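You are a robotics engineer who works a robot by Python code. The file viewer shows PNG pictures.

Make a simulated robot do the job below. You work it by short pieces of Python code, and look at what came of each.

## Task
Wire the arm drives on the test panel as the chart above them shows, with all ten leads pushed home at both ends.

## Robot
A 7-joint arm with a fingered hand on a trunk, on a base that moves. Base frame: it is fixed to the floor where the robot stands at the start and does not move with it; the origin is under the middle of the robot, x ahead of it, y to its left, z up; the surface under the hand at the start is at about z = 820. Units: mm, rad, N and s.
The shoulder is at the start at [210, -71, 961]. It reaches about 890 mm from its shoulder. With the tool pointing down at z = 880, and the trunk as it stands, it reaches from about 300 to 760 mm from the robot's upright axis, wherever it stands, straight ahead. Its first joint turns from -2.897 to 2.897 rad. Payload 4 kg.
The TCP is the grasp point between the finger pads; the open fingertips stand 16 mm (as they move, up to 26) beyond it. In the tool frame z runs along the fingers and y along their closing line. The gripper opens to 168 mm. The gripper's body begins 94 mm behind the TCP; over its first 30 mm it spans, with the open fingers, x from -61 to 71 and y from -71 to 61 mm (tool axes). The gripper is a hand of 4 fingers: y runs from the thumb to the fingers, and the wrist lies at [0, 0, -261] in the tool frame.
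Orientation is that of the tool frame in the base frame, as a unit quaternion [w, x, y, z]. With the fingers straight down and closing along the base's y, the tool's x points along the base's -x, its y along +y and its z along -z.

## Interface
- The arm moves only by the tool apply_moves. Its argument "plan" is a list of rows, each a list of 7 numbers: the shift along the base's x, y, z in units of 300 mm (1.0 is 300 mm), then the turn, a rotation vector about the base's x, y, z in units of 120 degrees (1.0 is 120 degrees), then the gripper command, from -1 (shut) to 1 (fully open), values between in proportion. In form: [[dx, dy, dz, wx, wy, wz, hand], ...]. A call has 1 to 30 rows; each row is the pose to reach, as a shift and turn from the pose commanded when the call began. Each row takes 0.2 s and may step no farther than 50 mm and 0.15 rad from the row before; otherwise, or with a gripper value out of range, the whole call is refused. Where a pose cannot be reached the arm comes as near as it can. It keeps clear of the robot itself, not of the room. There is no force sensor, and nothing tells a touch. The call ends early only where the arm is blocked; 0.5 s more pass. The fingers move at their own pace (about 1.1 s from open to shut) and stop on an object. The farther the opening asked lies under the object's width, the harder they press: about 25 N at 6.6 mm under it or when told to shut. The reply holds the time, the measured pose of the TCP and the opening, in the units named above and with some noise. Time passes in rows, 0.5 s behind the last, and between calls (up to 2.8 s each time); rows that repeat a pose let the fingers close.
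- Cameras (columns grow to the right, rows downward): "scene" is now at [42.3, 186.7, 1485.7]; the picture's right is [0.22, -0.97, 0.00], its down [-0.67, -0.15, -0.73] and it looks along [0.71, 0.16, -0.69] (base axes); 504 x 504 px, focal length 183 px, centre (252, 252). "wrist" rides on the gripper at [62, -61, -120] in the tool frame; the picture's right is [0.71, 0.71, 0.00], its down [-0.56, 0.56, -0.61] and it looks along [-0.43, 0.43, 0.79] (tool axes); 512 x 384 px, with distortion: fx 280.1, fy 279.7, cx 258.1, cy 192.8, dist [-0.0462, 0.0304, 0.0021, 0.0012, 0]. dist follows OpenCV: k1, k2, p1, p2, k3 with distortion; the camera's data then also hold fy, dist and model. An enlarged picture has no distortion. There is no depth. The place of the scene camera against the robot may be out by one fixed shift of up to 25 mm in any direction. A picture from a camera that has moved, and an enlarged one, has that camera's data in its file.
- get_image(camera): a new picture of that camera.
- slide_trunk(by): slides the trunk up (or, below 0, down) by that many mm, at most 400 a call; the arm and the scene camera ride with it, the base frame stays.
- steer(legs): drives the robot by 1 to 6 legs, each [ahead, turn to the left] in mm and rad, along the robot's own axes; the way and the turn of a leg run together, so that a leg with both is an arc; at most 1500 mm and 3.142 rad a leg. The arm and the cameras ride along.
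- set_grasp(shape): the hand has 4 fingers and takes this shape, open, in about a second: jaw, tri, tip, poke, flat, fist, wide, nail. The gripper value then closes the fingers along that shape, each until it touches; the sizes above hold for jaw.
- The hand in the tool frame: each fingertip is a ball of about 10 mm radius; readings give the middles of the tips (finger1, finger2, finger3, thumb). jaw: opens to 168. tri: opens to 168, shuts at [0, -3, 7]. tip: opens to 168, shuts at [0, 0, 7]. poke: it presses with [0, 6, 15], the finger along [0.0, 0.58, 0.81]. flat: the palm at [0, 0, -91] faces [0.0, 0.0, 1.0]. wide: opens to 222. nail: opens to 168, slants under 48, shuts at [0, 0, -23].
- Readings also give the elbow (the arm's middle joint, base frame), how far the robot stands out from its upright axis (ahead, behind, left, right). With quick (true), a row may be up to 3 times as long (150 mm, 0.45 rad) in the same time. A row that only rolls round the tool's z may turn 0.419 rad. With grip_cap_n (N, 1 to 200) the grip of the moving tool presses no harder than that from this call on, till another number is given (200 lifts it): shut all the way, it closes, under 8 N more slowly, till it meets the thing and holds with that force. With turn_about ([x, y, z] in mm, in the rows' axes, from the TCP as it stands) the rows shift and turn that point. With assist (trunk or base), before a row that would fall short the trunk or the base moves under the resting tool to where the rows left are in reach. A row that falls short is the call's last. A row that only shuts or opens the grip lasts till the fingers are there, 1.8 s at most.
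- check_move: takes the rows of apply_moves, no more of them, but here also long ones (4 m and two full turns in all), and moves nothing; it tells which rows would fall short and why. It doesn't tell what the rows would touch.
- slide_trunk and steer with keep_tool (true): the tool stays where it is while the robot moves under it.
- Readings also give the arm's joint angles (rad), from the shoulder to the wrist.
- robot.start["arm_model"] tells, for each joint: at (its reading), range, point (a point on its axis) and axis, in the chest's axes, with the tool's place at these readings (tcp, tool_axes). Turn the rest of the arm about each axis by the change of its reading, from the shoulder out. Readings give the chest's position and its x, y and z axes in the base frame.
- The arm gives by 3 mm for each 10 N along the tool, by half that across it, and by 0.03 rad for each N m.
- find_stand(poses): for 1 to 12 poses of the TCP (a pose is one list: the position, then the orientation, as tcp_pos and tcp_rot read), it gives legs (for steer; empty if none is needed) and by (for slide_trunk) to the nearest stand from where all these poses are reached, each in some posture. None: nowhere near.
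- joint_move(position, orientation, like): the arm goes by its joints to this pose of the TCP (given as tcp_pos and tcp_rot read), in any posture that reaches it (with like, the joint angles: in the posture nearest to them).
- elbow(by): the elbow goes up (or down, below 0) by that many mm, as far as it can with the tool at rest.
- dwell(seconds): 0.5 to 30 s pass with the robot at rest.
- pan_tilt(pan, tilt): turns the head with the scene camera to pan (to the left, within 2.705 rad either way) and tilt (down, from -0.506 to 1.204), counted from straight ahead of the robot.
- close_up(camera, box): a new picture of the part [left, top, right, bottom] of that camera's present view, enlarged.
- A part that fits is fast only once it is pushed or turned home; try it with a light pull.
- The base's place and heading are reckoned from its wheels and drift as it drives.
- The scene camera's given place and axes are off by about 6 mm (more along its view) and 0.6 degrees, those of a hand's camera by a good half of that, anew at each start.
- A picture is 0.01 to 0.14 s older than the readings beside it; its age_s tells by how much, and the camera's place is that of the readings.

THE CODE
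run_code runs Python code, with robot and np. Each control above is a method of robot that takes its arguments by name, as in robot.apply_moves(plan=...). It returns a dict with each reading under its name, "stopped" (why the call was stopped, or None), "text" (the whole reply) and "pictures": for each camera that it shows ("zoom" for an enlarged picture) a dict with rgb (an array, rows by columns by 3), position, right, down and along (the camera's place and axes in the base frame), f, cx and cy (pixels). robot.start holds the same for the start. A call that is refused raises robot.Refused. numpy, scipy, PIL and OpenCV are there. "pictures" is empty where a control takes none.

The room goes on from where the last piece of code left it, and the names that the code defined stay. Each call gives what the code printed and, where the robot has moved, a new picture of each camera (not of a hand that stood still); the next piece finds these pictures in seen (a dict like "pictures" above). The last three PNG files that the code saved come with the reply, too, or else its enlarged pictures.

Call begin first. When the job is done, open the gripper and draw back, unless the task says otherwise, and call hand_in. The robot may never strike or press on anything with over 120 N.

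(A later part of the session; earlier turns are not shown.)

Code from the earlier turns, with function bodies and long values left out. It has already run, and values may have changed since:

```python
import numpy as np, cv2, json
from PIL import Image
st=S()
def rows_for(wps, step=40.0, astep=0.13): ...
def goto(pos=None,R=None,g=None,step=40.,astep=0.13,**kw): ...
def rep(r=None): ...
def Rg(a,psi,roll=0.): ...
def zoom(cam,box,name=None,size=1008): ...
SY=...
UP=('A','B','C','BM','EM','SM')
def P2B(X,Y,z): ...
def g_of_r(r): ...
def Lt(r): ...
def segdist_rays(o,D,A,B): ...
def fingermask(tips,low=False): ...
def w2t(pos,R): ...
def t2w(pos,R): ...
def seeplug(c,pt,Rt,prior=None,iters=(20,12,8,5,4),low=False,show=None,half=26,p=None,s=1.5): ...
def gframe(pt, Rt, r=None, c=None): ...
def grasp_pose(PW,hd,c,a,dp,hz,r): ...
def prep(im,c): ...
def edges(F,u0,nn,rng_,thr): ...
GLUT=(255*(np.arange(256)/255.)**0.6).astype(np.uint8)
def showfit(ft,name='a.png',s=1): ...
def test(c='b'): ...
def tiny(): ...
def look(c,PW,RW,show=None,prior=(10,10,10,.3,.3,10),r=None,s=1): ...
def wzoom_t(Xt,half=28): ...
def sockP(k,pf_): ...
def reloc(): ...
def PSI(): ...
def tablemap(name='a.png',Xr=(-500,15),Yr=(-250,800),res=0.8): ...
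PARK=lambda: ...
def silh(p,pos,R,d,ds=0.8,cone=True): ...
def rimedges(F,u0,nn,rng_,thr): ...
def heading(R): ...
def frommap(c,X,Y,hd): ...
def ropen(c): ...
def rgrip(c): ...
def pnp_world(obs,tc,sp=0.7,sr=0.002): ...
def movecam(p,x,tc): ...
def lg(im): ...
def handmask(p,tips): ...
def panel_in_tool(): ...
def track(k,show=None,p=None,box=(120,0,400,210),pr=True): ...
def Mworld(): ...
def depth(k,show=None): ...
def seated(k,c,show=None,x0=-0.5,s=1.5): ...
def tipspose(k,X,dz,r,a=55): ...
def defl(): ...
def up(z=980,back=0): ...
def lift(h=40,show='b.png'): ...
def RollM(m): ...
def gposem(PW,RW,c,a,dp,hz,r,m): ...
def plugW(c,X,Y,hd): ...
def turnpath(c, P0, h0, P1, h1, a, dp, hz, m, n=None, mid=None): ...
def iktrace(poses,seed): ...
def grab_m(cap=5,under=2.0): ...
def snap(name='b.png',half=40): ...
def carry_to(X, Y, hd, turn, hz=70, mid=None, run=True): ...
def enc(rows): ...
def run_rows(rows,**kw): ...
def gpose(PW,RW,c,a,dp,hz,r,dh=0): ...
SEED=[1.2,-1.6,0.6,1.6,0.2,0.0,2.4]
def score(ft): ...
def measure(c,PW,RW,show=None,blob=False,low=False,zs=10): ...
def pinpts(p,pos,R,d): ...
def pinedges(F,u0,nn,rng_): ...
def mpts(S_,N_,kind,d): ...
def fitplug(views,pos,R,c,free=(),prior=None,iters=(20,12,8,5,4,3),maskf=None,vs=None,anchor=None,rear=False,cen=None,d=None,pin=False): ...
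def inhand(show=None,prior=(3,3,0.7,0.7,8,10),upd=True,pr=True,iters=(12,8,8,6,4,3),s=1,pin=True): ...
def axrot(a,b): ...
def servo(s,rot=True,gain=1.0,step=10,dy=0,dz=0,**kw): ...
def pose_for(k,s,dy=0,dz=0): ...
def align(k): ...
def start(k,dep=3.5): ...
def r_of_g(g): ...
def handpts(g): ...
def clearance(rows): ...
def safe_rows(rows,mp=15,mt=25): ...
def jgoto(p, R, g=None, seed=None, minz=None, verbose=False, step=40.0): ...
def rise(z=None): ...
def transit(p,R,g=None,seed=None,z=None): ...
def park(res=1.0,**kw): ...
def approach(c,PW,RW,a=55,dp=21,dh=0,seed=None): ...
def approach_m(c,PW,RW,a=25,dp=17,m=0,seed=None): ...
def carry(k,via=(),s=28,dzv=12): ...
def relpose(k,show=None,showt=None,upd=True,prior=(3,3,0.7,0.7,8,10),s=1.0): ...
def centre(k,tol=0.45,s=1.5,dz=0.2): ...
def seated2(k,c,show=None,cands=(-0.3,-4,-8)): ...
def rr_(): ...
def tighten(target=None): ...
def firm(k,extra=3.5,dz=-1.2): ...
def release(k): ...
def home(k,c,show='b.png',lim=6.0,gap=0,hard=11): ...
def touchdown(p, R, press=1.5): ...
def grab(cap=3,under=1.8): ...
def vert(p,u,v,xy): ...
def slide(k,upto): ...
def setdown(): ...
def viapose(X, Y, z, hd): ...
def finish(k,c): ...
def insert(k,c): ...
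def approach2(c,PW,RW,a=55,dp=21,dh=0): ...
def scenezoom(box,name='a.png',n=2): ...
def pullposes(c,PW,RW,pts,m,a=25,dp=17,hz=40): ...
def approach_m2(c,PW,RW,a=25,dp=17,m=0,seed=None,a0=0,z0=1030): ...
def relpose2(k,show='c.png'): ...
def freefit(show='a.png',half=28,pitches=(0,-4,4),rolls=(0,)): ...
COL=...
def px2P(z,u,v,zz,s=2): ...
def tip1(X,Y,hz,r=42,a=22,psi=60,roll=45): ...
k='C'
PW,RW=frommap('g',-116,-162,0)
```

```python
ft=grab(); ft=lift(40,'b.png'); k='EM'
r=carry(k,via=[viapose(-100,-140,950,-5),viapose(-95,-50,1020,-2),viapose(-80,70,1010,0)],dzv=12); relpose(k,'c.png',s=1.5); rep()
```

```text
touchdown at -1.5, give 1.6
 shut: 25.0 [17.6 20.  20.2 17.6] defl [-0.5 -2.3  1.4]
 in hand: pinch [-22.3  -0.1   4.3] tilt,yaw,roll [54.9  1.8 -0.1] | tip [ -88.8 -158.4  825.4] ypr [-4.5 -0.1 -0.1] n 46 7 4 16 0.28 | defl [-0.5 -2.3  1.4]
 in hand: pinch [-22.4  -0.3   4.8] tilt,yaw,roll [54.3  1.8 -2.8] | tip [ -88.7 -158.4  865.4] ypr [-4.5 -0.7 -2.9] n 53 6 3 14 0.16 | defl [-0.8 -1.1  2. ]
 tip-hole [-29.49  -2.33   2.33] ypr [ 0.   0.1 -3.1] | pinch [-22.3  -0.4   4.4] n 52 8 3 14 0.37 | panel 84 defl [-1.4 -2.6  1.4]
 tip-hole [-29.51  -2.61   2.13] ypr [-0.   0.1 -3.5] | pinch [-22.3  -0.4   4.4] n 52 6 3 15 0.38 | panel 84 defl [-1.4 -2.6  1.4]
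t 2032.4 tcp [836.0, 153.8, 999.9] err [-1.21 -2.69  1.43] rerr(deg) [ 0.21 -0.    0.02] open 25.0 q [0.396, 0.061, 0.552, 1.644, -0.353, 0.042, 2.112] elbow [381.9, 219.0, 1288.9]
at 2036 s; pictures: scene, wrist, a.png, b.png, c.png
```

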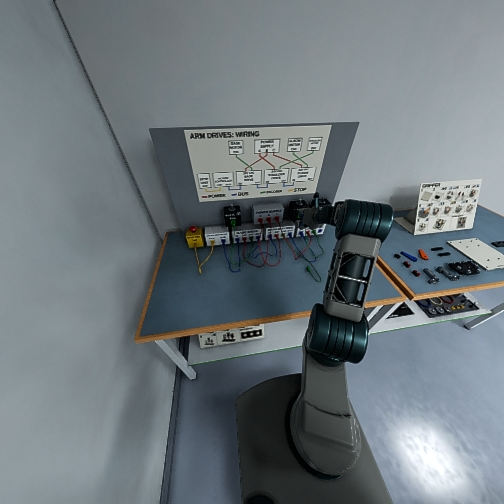

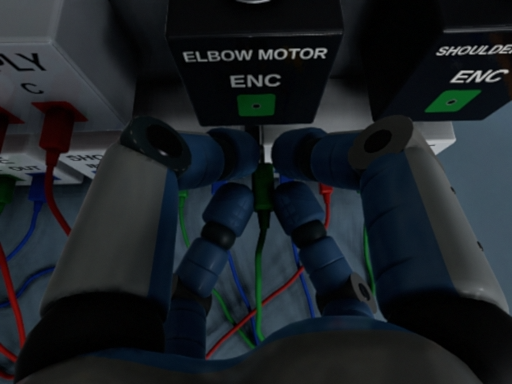

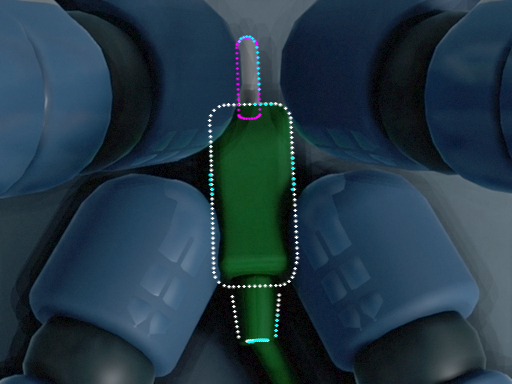

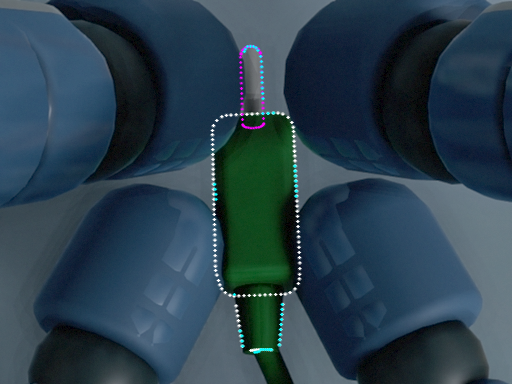

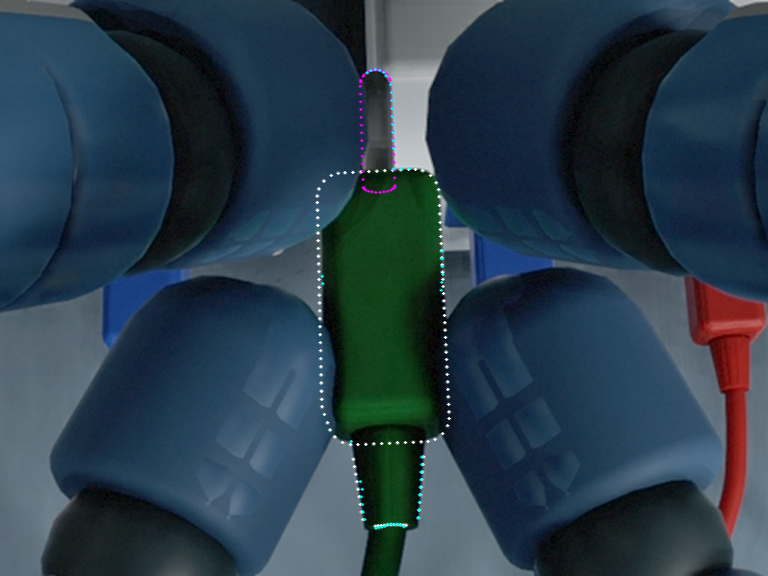

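```python
r=align(k); print(centre(k)); relpose(k,'c.png',s=1.5);
```

```text
tip-hole [-9.29  0.81  0.15] ypr [ 0.  -0.5 -2. ] | pinch [-22.3  -0.3   4.6] n 48 9 3 10 0.56 | panel 69 defl [-0.8 -3.   2.4]
 tip-hole [-4.85  0.13  1.39] ypr [ 0.  -2.6 -1. ] | pinch [-22.3  -0.3   5. ] n 42 11 3 5 0.46 | panel 61 defl [-1.2 -2.6  2.2]
  (weak fit: pitch kept)
 tip-hole [-1.84 -0.35  0.36] ypr [ 0.1 -2.7 -1.4] | pinch [-22.3  -0.3   4.9] n 42 11 3 4 0.45 | panel 57 defl [ 0.4 -2.7  2.2]
True
  (weak fit: pitch kept)
 tip-hole [-1.9  -0.58  0.42] ypr [ 0.  -2.9 -2.4] | pinch [-22.2  -0.3   4.9] n 46 11 2 8 0.35 | panel 56 defl [ 0.4 -2.7  2.2]
at 2046 s; pictures: scene, wrist, c.png
```

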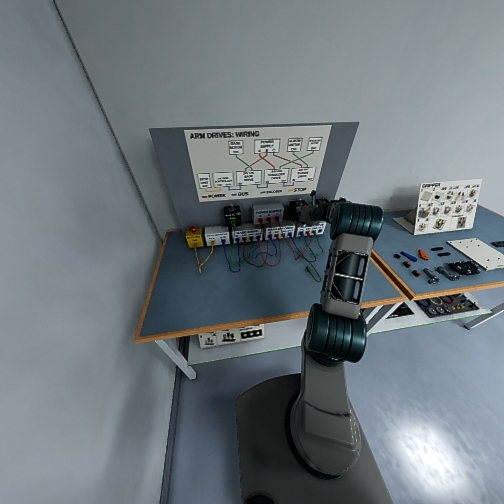

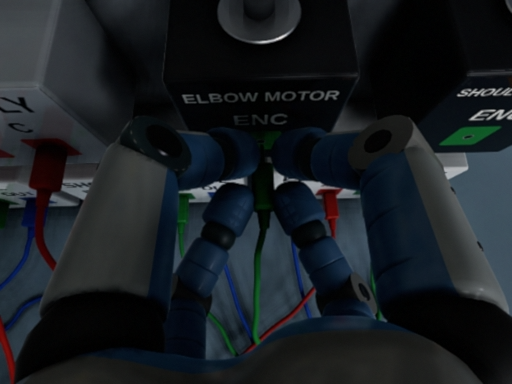

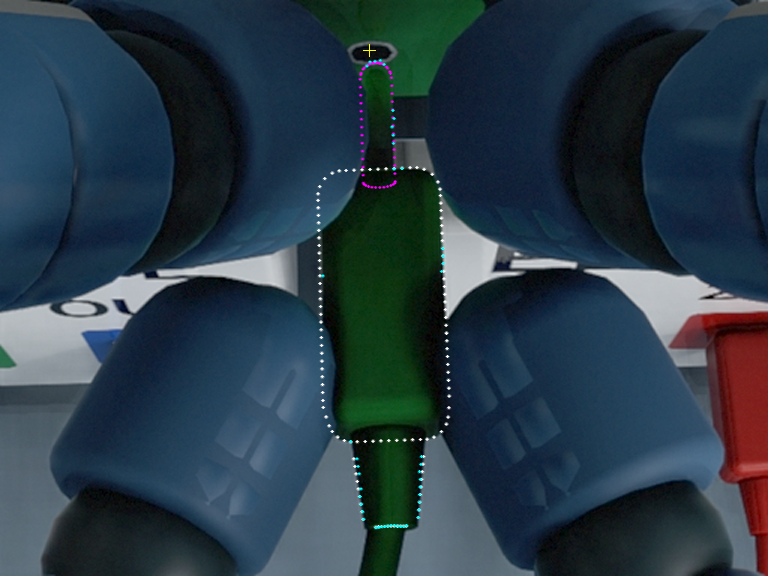

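```python
goto(st.pos+Mworld()@np.array([0,0.3,0.2])); insert(k,'g')
```

```text
(weak fit: pitch kept)
 tip-hole [ 3.59 -0.46 -0.52] ypr [-0.9 -3.  -2. ] | pinch [-22.4   0.4   5. ] n 41 11 2 2 0.53 | panel 34 defl [-1.7 -2.1  0.9]
 firm: 23.1 [ 9.1 17.7 19.8 10.6] defl [-1.2 -2.3  1.8]
  push [(3.0, [-3.2, -3.3, 2.2]), (6.0, [-2.3, -2.4, 1.0]), (9.0, [-5.0, -3.1, 2.3]), (12.0, [-6.9, -2.9, 3.2]), (14.9, [-4.9, -3.6, 1.7])] advance 11.6 of 10.4
 open: 33.5 [23.2 24.5 25.3 23.6]
 seated EM : gap -0.43 [-0.2 -0.1] ypr [ 0.1 -3.4 -3.4] n 75 8 0.26 panel 59
 home: (defl,advance-gap) [(-0.1, 5.9), (0.3, 8.5), (-2.9, 7.5), (-4.7, 7.9), (-5.9, 8.9), (-7.8, 9.2)] [-9.6 -2.3  1.5]
 seated EM : gap -0.29 [-0.3  0. ] ypr [ 0.2 -1.8 -2.2] n 82 11 0.28 panel 142
final gap EM -0.29
at 2077 s; pictures: scene, wrist, a.png, b.png
```

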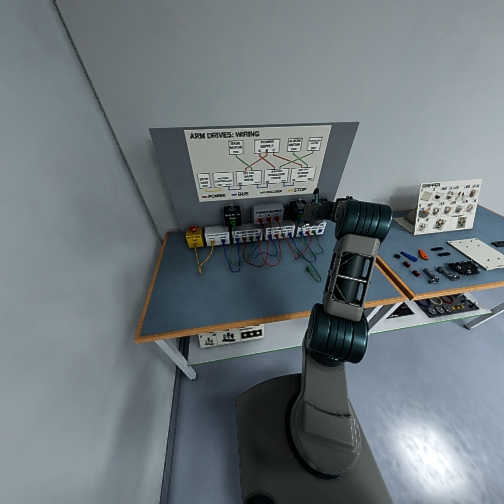

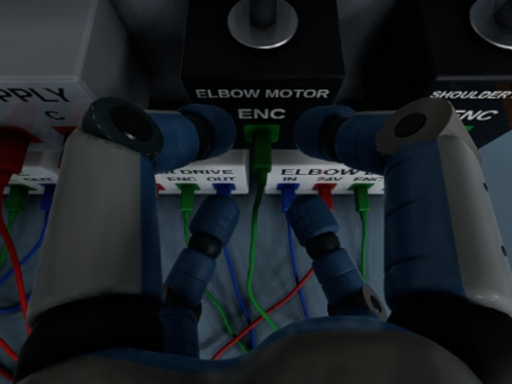

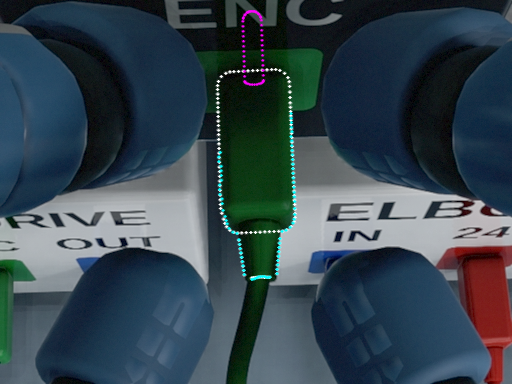

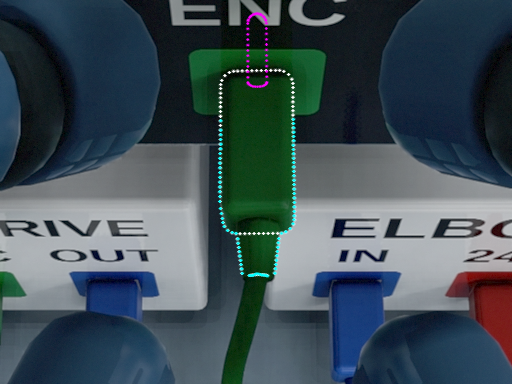

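```python
park(1.0); rep(); print(st.last['chest position']); scenezoom([250,190,370,310],'b.png')
```

```text
t 2081.3 tcp [589.5, -192.4, 1061.1] err [-1.44 -1.98  1.1 ] rerr(deg) [ 0.15 -0.23 -0.11] open 38.1 q [0.82, 0.251, 0.504, 1.271, -0.463, 0.78, 2.208] elbow [277.8, 89.1, 1292.0]
[14.1, 334.3, 1082.8]
at 2081 s; pictures: scene, wrist, a.png, b.png
```

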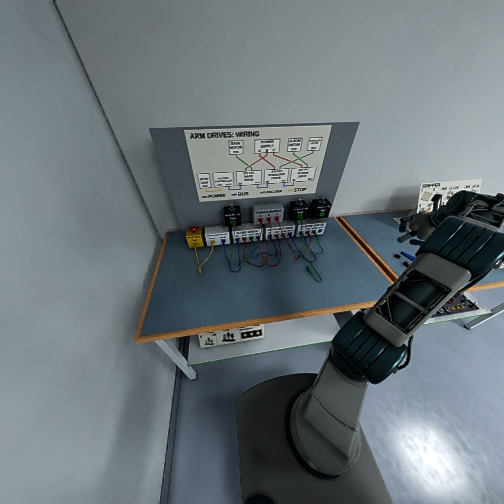

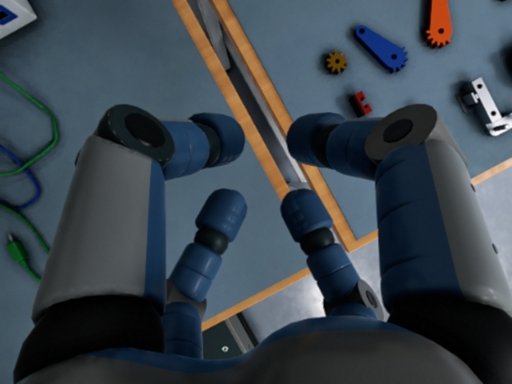

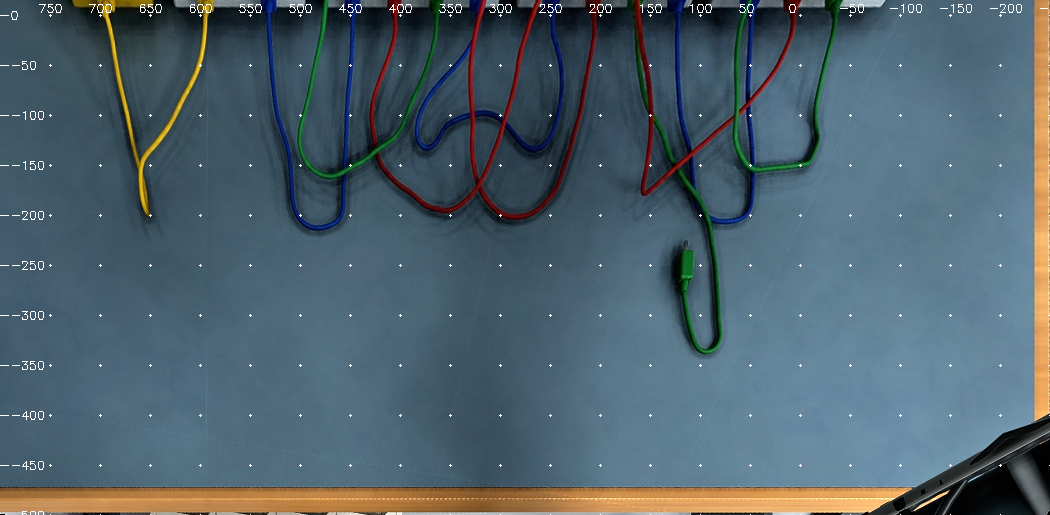

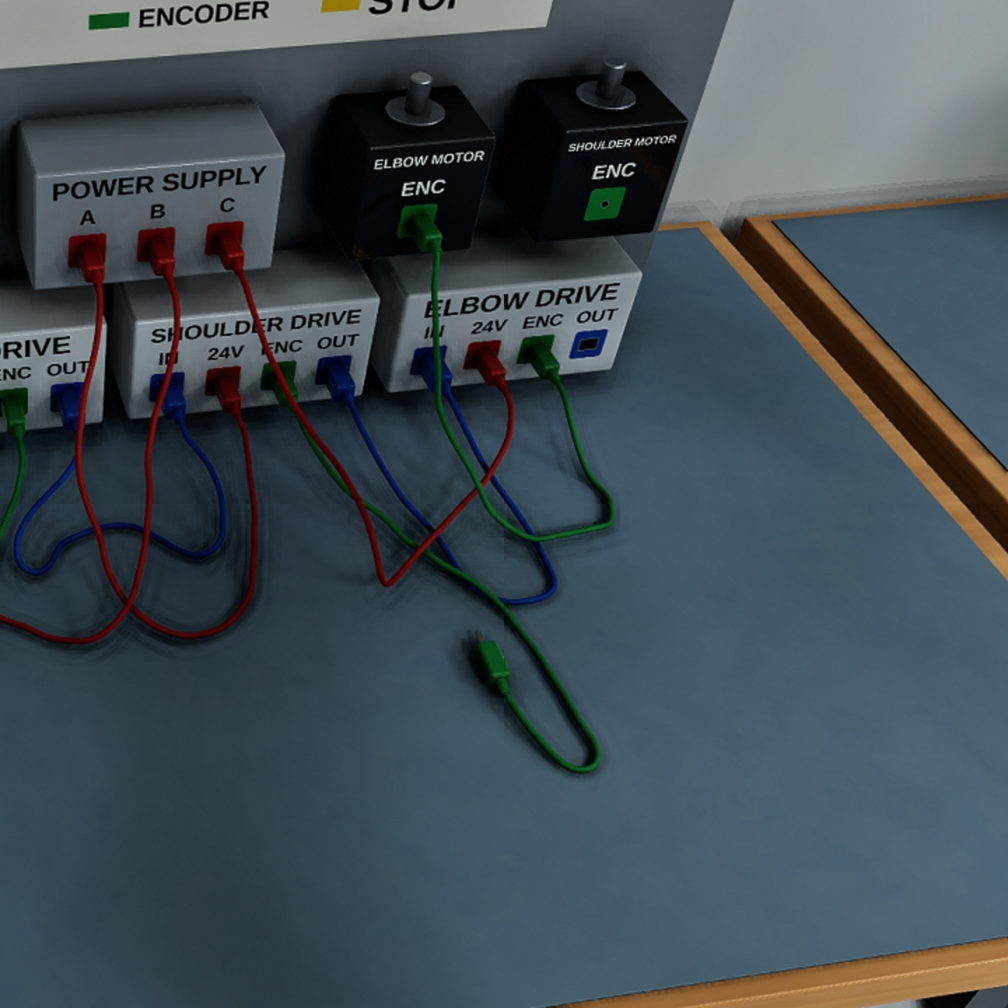

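```python
PW,RW=frommap('g',-250,113,-3)
ft=approach('g',PW,RW,a=55,dp=21,seed=SEED); rep()
```

```text
map: front at [-237.45  115.5   826.55] heading -0.5 n 117 / 124 0.28
 plug [-237.5  117.5  827.5] ypr [-3.   0.1  0.1] n 100 11 15 0.25 | defl [-0.6 -3.8 -0.2]
 plug [-237.2  117.   826.1] ypr [-3.2  0.6 -2. ] n 106 10 13 0.25 | defl [-1.5 -3.4  1.1]
t 2086.4 tcp [640.9, 158.8, 864.7] err [-1.22 -3.51  1.14] rerr(deg) [ 0.22 -0.11  0.1 ] open 32.5 q [0.562, 0.164, 0.604, 2.487, -0.71, -0.651, 1.442] elbow [362.4, 146.9, 1279.2]
at 2086 s; pictures: scene, wrist, a.png
```

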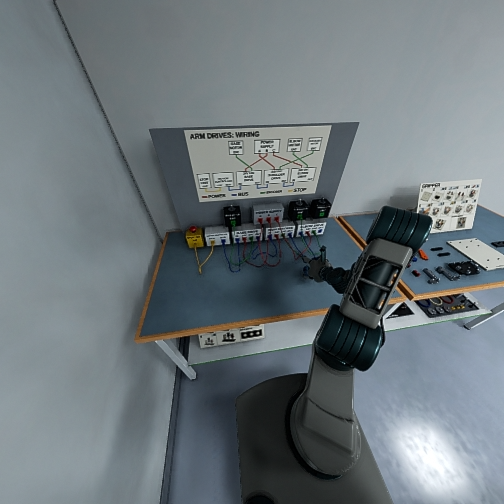

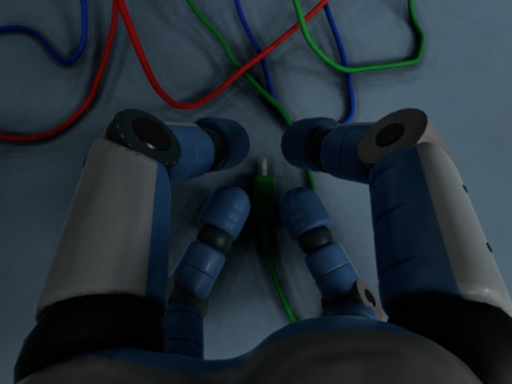

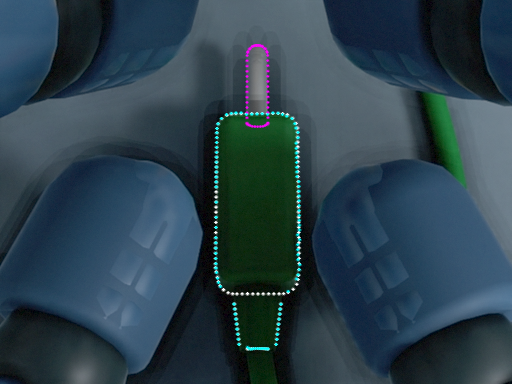

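```python
ft=grab(); ft=lift(40,'b.png'); k='SM'
safe_rows(rows_for([(*w,None,12) for w in [viapose(-225,90,925,-3),viapose(-195,25,985,-2),viapose(-120,-25,1000,0)]],12,0.06),12,12); ft=inhand('b.png'); scenezoom([250,190,370,310],'a.png')
```

```text
touchdown at -1.5, give 1.2
 shut: 23.8 [17.9 20.6 20.7 17.2] defl [ 0.7 -3.2  2.4]
 in hand: pinch [-21.6  -0.3   4. ] tilt,yaw,roll [54.9  2.9  1.3] | tip [-222.2  118.4  825.1] ypr [-0.3 -0.1  1.3] n 37 11 3 14 0.23 | defl [ 0.7 -3.2  2.4]
 in hand: pinch [-21.7  -0.4   4.7] tilt,yaw,roll [53.4  3.  -2.3] | tip [-222.   118.3  865.3] ypr [-0.2 -1.6 -2.4] n 62 11 3 14 0.26 | defl [-0.5 -3.6  0.8]
 in hand: pinch [-21.7  -0.1   4.4] tilt,yaw,roll [47.2  3.4  7.3] | tip [-120.   -24.3 1004.3] ypr [ 3.4 -7.8  6.9] n 57 11 3 6 0.48 | defl [-1.1 -2.8  1. ]
at 2101 s; pictures: scene, wrist, b.png, a.png
```

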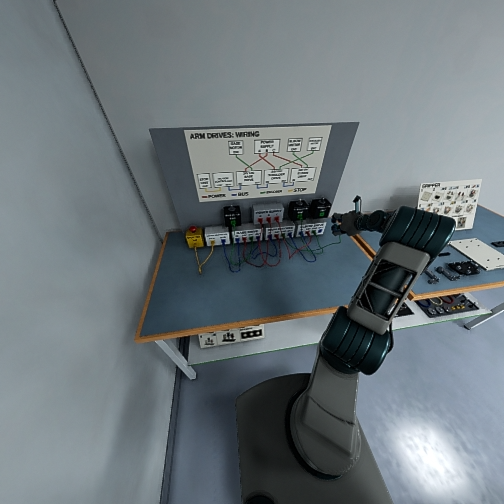

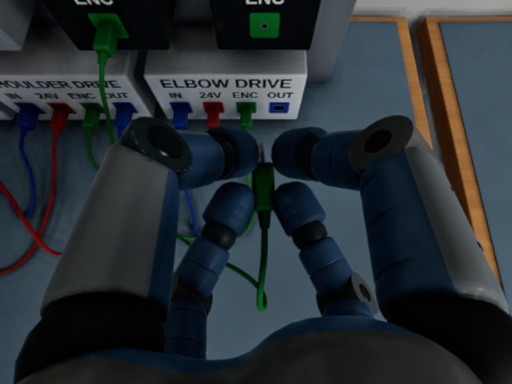

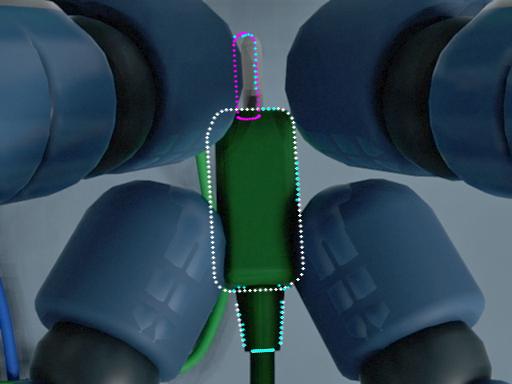

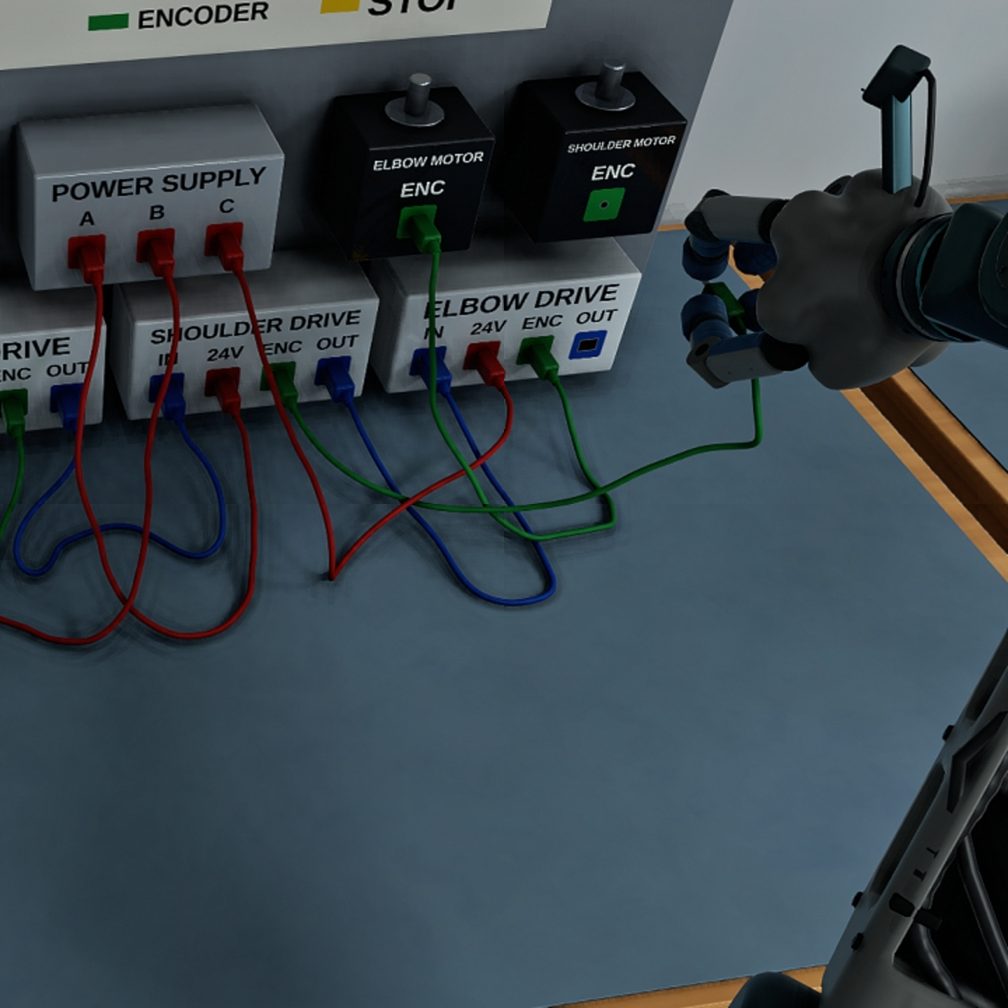

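```python
pl=st.pl; pl['pt'],pl['Rt']=pl['anchor']
r=carry(k,dzv=10); relpose(k,'c.png',s=1.5); f_=freefit('a.png')
```

```text
tip-hole [-28.65  -2.39   3.25] ypr [-0.3 -4.2 -1.1] | pinch [-21.7  -0.4   4.7] n 61 11 2 12 0.43 | panel 84 defl [-1.  -1.9  1.7]
 tip-hole [-28.84  -2.57   3.2 ] ypr [-0.4 -4.  -0.8] | pinch [-21.8  -0.4   4.5] n 58 9 2 12 0.39 | panel 84 defl [-1.  -1.9  1.7]
0 0 [array([-21.7,  -0.1,   7.6]), array([47.3,  2.4,  0.8])] 61 11 0 0.3
-4 0 [array([-21.7,  -0.1,   7.8]), array([47.1,  2.4,  0.8])] 61 11 0 0.29
4 0 [array([-21.8,  -0.2,   6.9]), array([48.1,  2.4, -0.2])] 62 11 0 0.23
at 2110 s; pictures: scene, wrist, c.png, a.png
```

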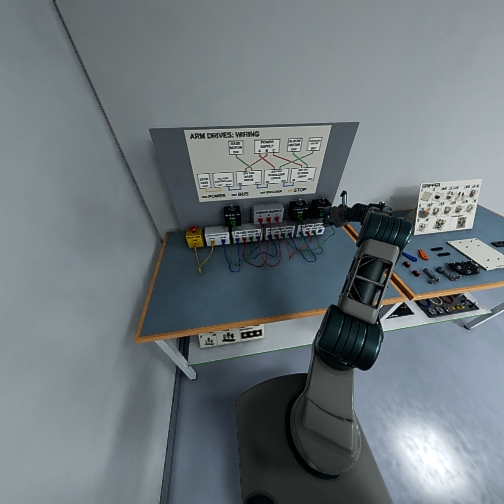

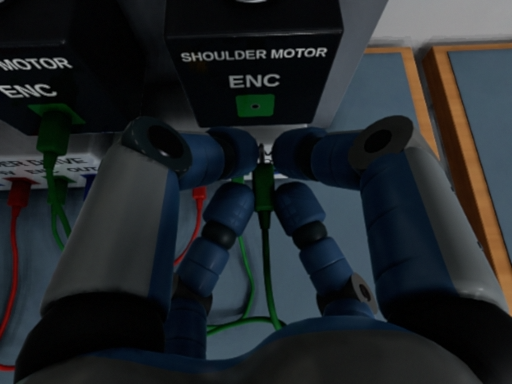

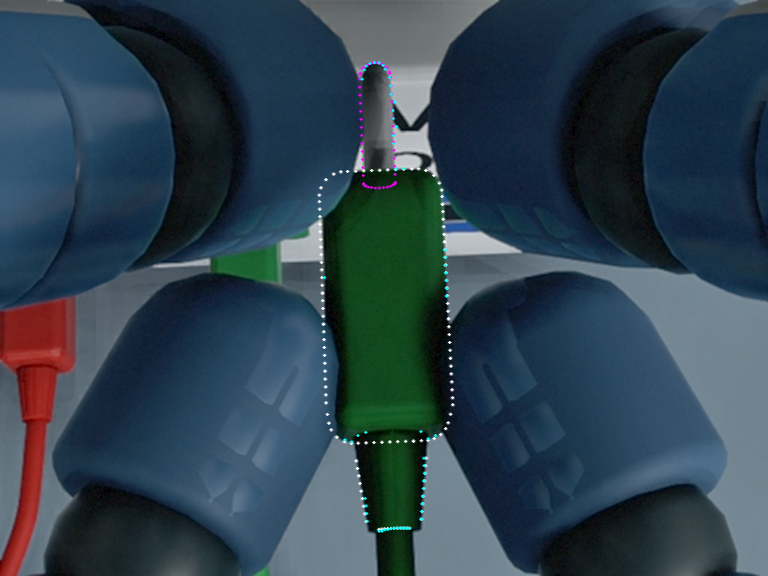

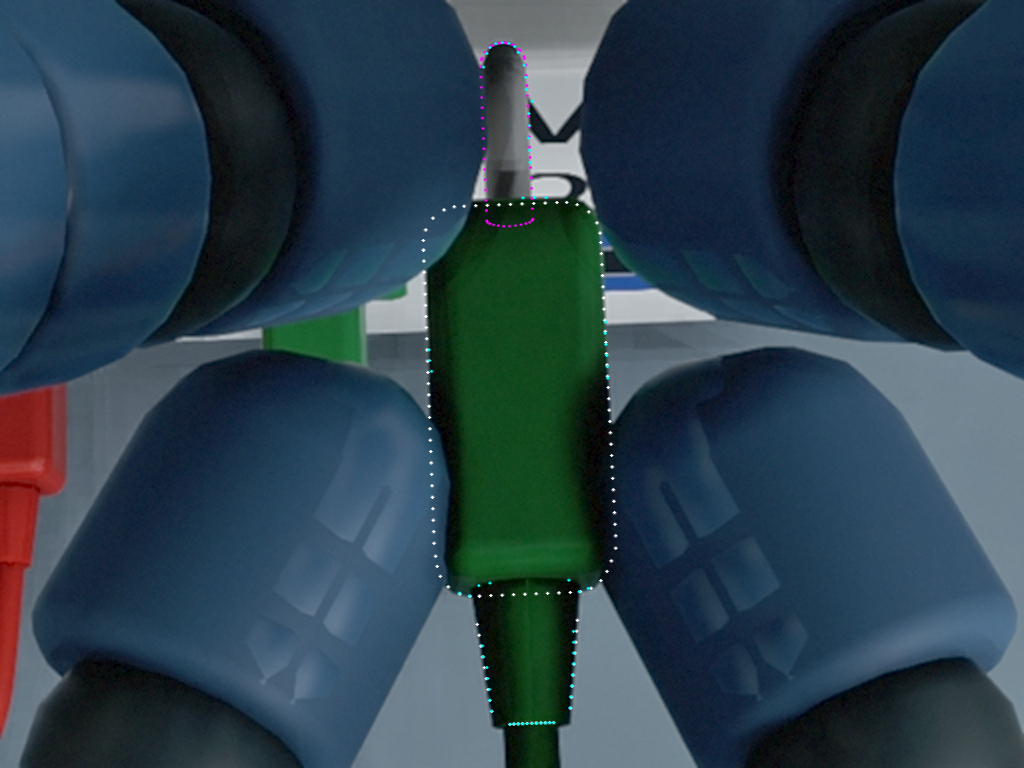

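```python
pl['anchor']=(pl['pt'].copy(),pl['Rt'].copy()); r=align(k); print(centre(k)); relpose(k,'c.png',s=1.5);
```

```text
tip-hole [-9.6   0.75 -0.34] ypr [-0.2 -2.  -0.7] | pinch [-21.8  -0.4   5.2] n 54 11 2 9 0.22 | panel 73 defl [-1.  -1.7  1. ]
  (weak fit: pitch kept)
 tip-hole [-4.98 -0.21  0.01] ypr [-0.2 -1.9 -0.5] | pinch [-21.8  -0.4   5.2] n 46 11 1 6 0.23 | panel 62 defl [-0.9 -3.2 -0.2]
  (weak fit: pitch kept)
 tip-hole [-2.14 -0.87 -0.12] ypr [-0.2 -2.  -0.6] | pinch [-21.7  -0.3   5.2] n 47 11 2 5 0.43 | panel 57 defl [-1.1 -3.5  0.4]
 tip-hole [-1.76  0.19  1.07] ypr [-0.1 -2.5 -0.5] | pinch [-21.7  -0.4   5.2] n 51 11 2 6 0.38 | panel 54 defl [-2.  -1.9  0.7]
  (weak fit: pitch kept)
 tip-hole [-0.61 -0.19  0.92] ypr [-0.2 -2.5  0.4] | pinch [-21.8  -0.3   5.3] n 51 11 1 3 0.49 | panel 51 defl [-1.2 -3.8 -0. ]
  (weak fit: pitch kept)
 tip-hole [-0.61 -0.24  0.39] ypr [-0.1 -2.5  0.8] | pinch [-21.8  -0.3   5.3] n 51 11 2 5 0.36 | panel 52 defl [-1.3 -4.  -0. ]
True
  (weak fit: pitch kept)
 tip-hole [-0.62 -0.26  0.41] ypr [-0.1 -2.6  0.6] | pinch [-21.8  -0.3   5.3] n 51 11 2 4 0.46 | panel 52 defl [-1.3 -4.  -0. ]
at 2132 s; pictures: scene, wrist, c.png
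```

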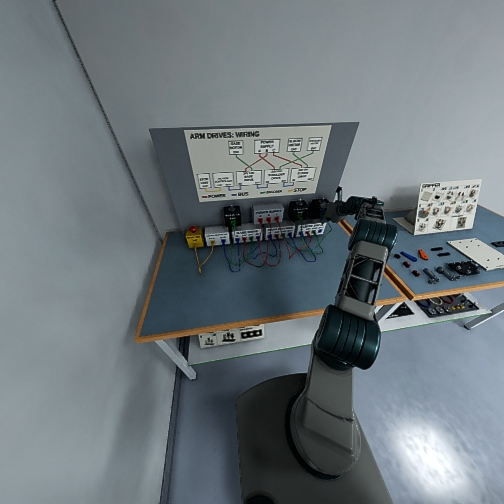

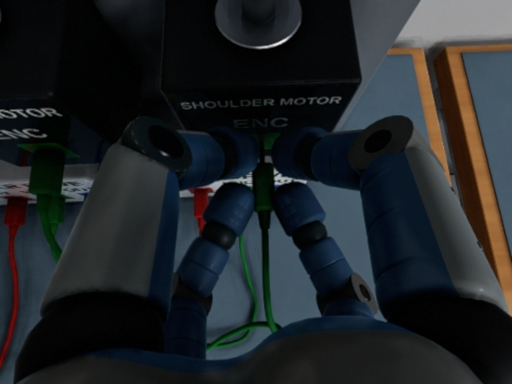

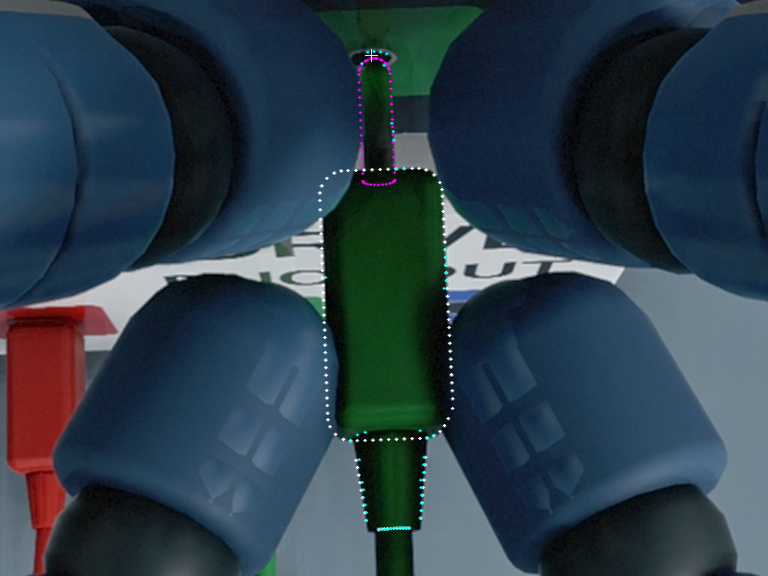

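```python
insert(k,'g')
```

```text
(weak fit: pitch kept)
 tip-hole [ 3.79 -0.28  0.76] ypr [-0.9 -2.5 -1.5] | pinch [-21.1  -0.7   5.6] n 45 11 0 2 0.41 | panel 24 defl [-1.2 -3.3  2.4]
 firm: 23.0 [ 9.1 17.9 18.4 10.5] defl [-1.1 -2.6  2.5]
  push [(3.0, [-1.1, -2.9, 2.6]), (6.0, [-2.2, -3.1, 2.2]), (9.0, [-4.8, -5.0, 1.8]), (12.0, [-5.8, -4.8, 1.8]), (14.7, [-8.7, -4.8, 3.1])] advance 7.2 of 10.2
 open: 32.5 [27.1 26.6 26.  25.7]
 seated SM : gap 5.00 [-0.3 -0.1] ypr [ 1.3 -1.9 -2.2] n 100 11 0.19 panel 79
 home: (defl,advance-gap) [(0.7, 1.7), (-1.7, 1.5), (-2.3, 3.2), (-4.1, 3.5), (-4.2, 5.6), (-6.0, 6.0), (-5.6, 8.6), (-7.6, 8.8)] [-9.2 -3.5  3.8]
 seated SM : gap -0.31 [-0.1 -0.3] ypr [ 0.1 -1.9  1.4] n 82 11 0.33 panel 162
final gap SM -0.31
at 2164 s; pictures: scene, wrist, a.png, b.png
```

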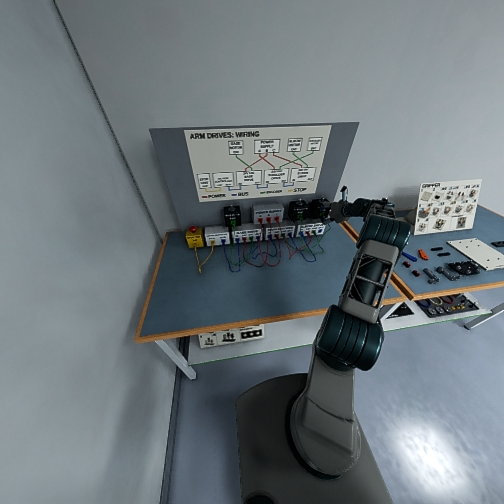

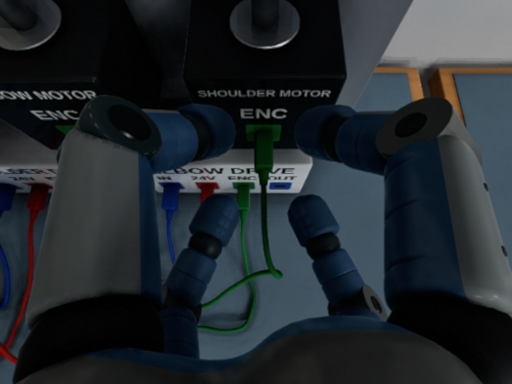

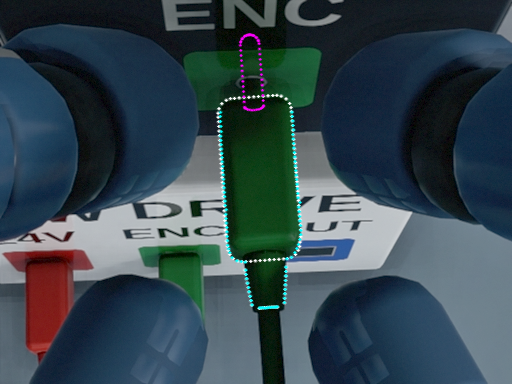

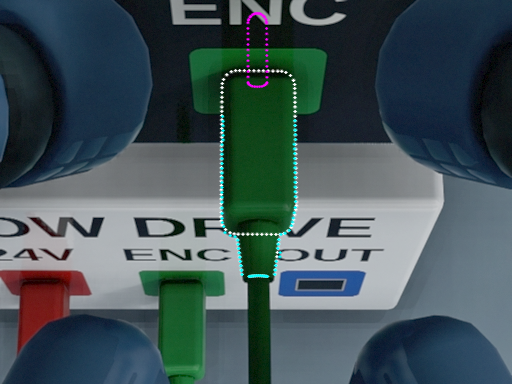

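```python
order=sorted(COL,key=lambda kk:SY[kk]); tiles={}; gaps={}
for kk in order:
    st.dP=None; R=Rg(55,PSI()+(0 if SY[kk]<400 else 0)); 
    L=P2B(-62 if kk in UP else -70,SY[kk],978.7+42); p=L-R@Lt(36)
    safe_rows(rows_for([(p,R,g_of_r(36))],20),10,15); st.last=robot.dwell(seconds=0.5)
    try:
        ft=seated2(kk,COL[kk],'t.png'); gaps[kk]=round(float(st.gap),2) if ft is not None else None
    except Exception as e: print(kk,'fit failed',e); ft=None; gaps[kk]=None
    O,M=panel_in_tool(); cc=O+M@np.array([-18,SY[kk],118*(kk in UP)])+(st.R.T@st.dP if st.dP is not None else 0)
    z=wzoom_t(cc,30); im=cv2.resize(GLUT[z['rgb']],(512,384)); im=im[:,140:372].copy(); cv2.putText(im,'%s %s'%(kk,gaps[kk]),(4,375),0,0.6,(255,255,0),2); tiles[kk]=im
print(gaps)
T=[tiles[kk] for kk in order[::-1]]
Image.fromarray(np.vstack([np.hstack(T[:5]),np.hstack(T[5:10])])).save('a.png'); Image.fromarray(np.vstack([np.hstack(T[10:15]),np.hstack(T[15:])])).save('b.png')
```

```text
seated SM : gap -0.30 [-0.1 -0.3] ypr [ 0.1 -2.5  0.7] n 82 11 0.38 panel 163
 seated E_ENC : gap -0.66 [0.1 0. ] ypr [ 0.4 -0.9 -2.4] n 91 11 0.20 panel 27
 seated E_24 : gap 0.12 [0. 0.] ypr [ 0.9 -1.4 -2. ] n 93 11 0.30 panel 155
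 seated E_IN : gap -0.04 [-0.3 -0.1] ypr [-0.2 -1.8 -2.3] n 77 11 0.47 panel 129
 seated EM : gap -0.32 [-0.2 -0.2] ypr [ 0.4 -2.8 -0.9] n 74 0 0.52 panel 188
 seated S_OUT : gap -0.26 [-0.  -0.2] ypr [-0.  -1.8 -0.1] n 76 11 0.21 panel 125
 seated S_ENC : gap -0.08 [-0.6  0. ] ypr [-0.3 -1.2  2.5] n 93 11 0.26 panel 149
 seated S_24 : gap -0.13 [-0.3 -0. ] ypr [-0.1 -1.1  1.3] n 91 11 0.23 panel 162
 seated C : gap -0.46 [-0.1 -0.4] ypr [ 0. -2. -2.] n 81 11 0.46 panel 173
 seated S_IN : gap 0.06 [-0.2  0. ] ypr [ 0.2 -0.2 -0.8] n 80 11 0.17 panel 116
 seated B : gap -0.30 [-0.1 -0. ] ypr [ 0.  -1.2  1.5] n 86 11 0.19 panel 112
 seated A : gap -0.45 [-0.2 -0.3] ypr [ 0.  -2.1 -0.6] n 83 11 0.63 panel 137
 seated B_OUT : gap 0.05 [-0.2  0. ] ypr [-0.2  0.1 -0.1] n 79 11 0.18 panel 129
 seated B_ENC : gap -0.12 [-0.6  0. ] ypr [-0.8 -1.   2.4] n 92 11 0.26 panel 144
 seated B_24 : gap -0.20 [-0.3 -0.2] ypr [-0.1 -1.5  3.4] n 91 11 0.38 panel 159
 seated B_IN : gap -0.01 [-0.3  0. ] ypr [-0.  -0.  -0.9] n 79 11 0.18 panel 142
 seated BM : gap -0.36 [-0.2 -0.3] ypr [ 0.  -2.3 -0.5] n 83 11 0.40 panel 138
 seated MC_BUS : gap -0.25 [ 0.  -0.2] ypr [ 0.4 -1.7  3.2] n 77 11 0.27 panel 90
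 seated MC_STOP : gap 0.03 [-0.2  0. ] ypr [-0.1 -0.1  2.2] n 96 11 0.15 panel 99
 seated STOP_OUT : gap 0.01 [-0.3  0. ] ypr [-0.7 -0.9 -2.3] n 83 9 0.09 panel 10
{'SM': -0.3, 'E_ENC': -0.66, 'E_24': 0.12, 'E_IN': -0.04, 'EM': -0.32, 'S_OUT': -0.26, 'S_ENC': -0.08, 'S_24': -0.13, 'C': -0.46, 'S_IN': 0.06, 'B': -0.3, 'A': -0.45, 'B_OUT': 0.05, 'B_ENC': -0.12, 'B_24': -0.2, 'B_IN': -0.01, 'BM': -0.36, 'MC_BUS': -0.25, 'MC_STOP': 0.03, 'STOP_OUT': 0.01}
at 2193 s; pictures: scene, wrist, t.png, a.png, b.png
```

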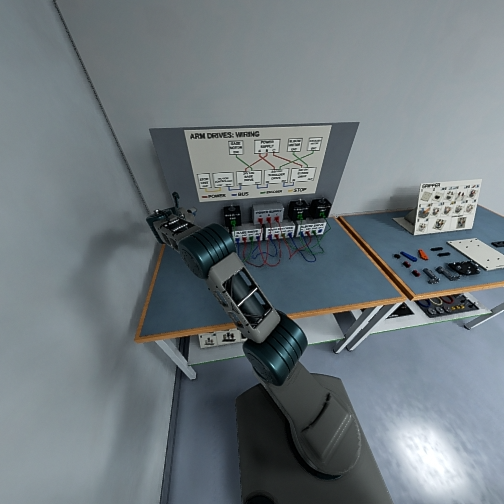

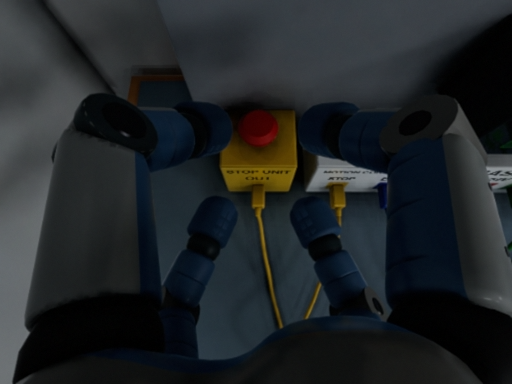

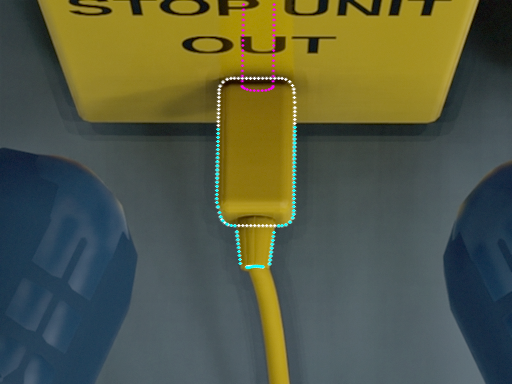

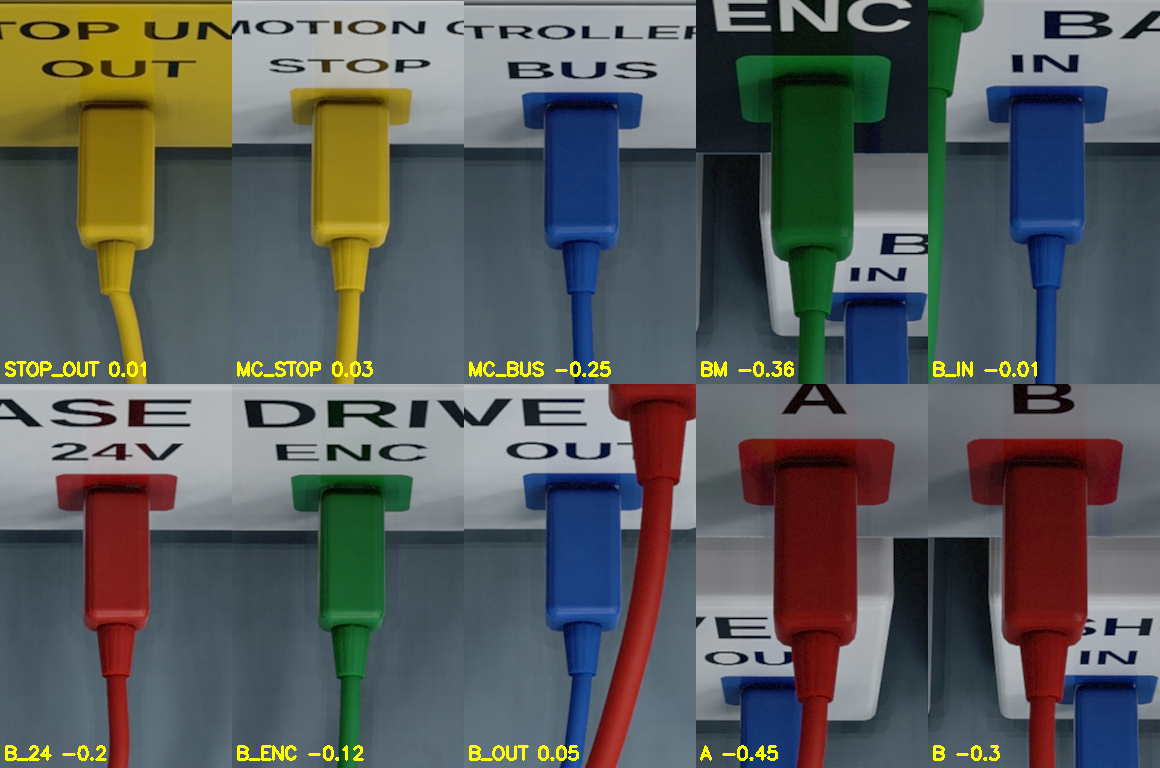

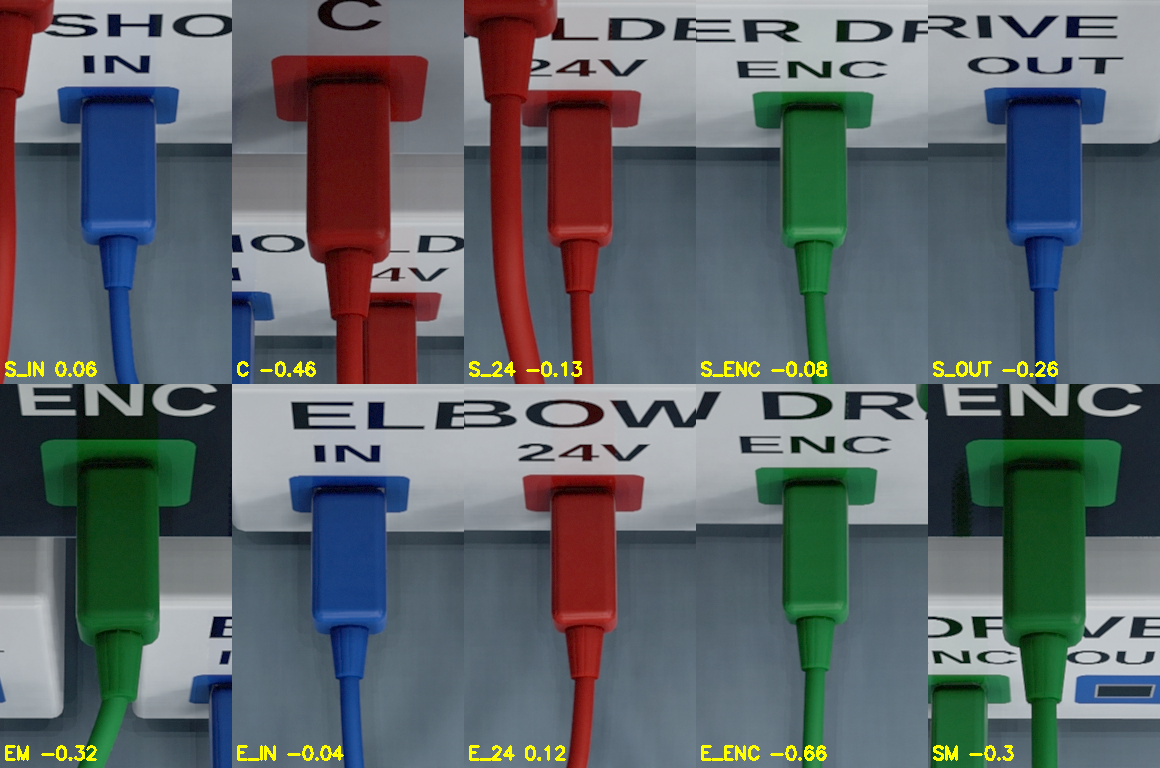

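```python
park(1.0); goto(None,None,1.0,grip_cap_n=200); st.last=robot.dwell(seconds=3); rep()
out=[]
for j in range(2):
    out.append(np.hstack([zoom('scene',[176+i*84,118+j*84,260+i*84,202+j*84])['rgb'] for i in range(2)]))
im=Image.fromarray(np.vstack(out)); im.resize((1400,1400),Image.LANCZOS).save('b.png')
```

```text
t 2204.8 tcp [589.8, -191.4, 1062.3] err [-1.14 -0.98  2.3 ] rerr(deg) [-0.08 -0.23  0.09] open 167.3 q [0.913, 0.117, 0.483, 1.297, -0.422, 0.77, 2.21] elbow [268.5, 88.0, 1301.4]
at 2205 s; pictures: scene, wrist, a.png, b.png
```

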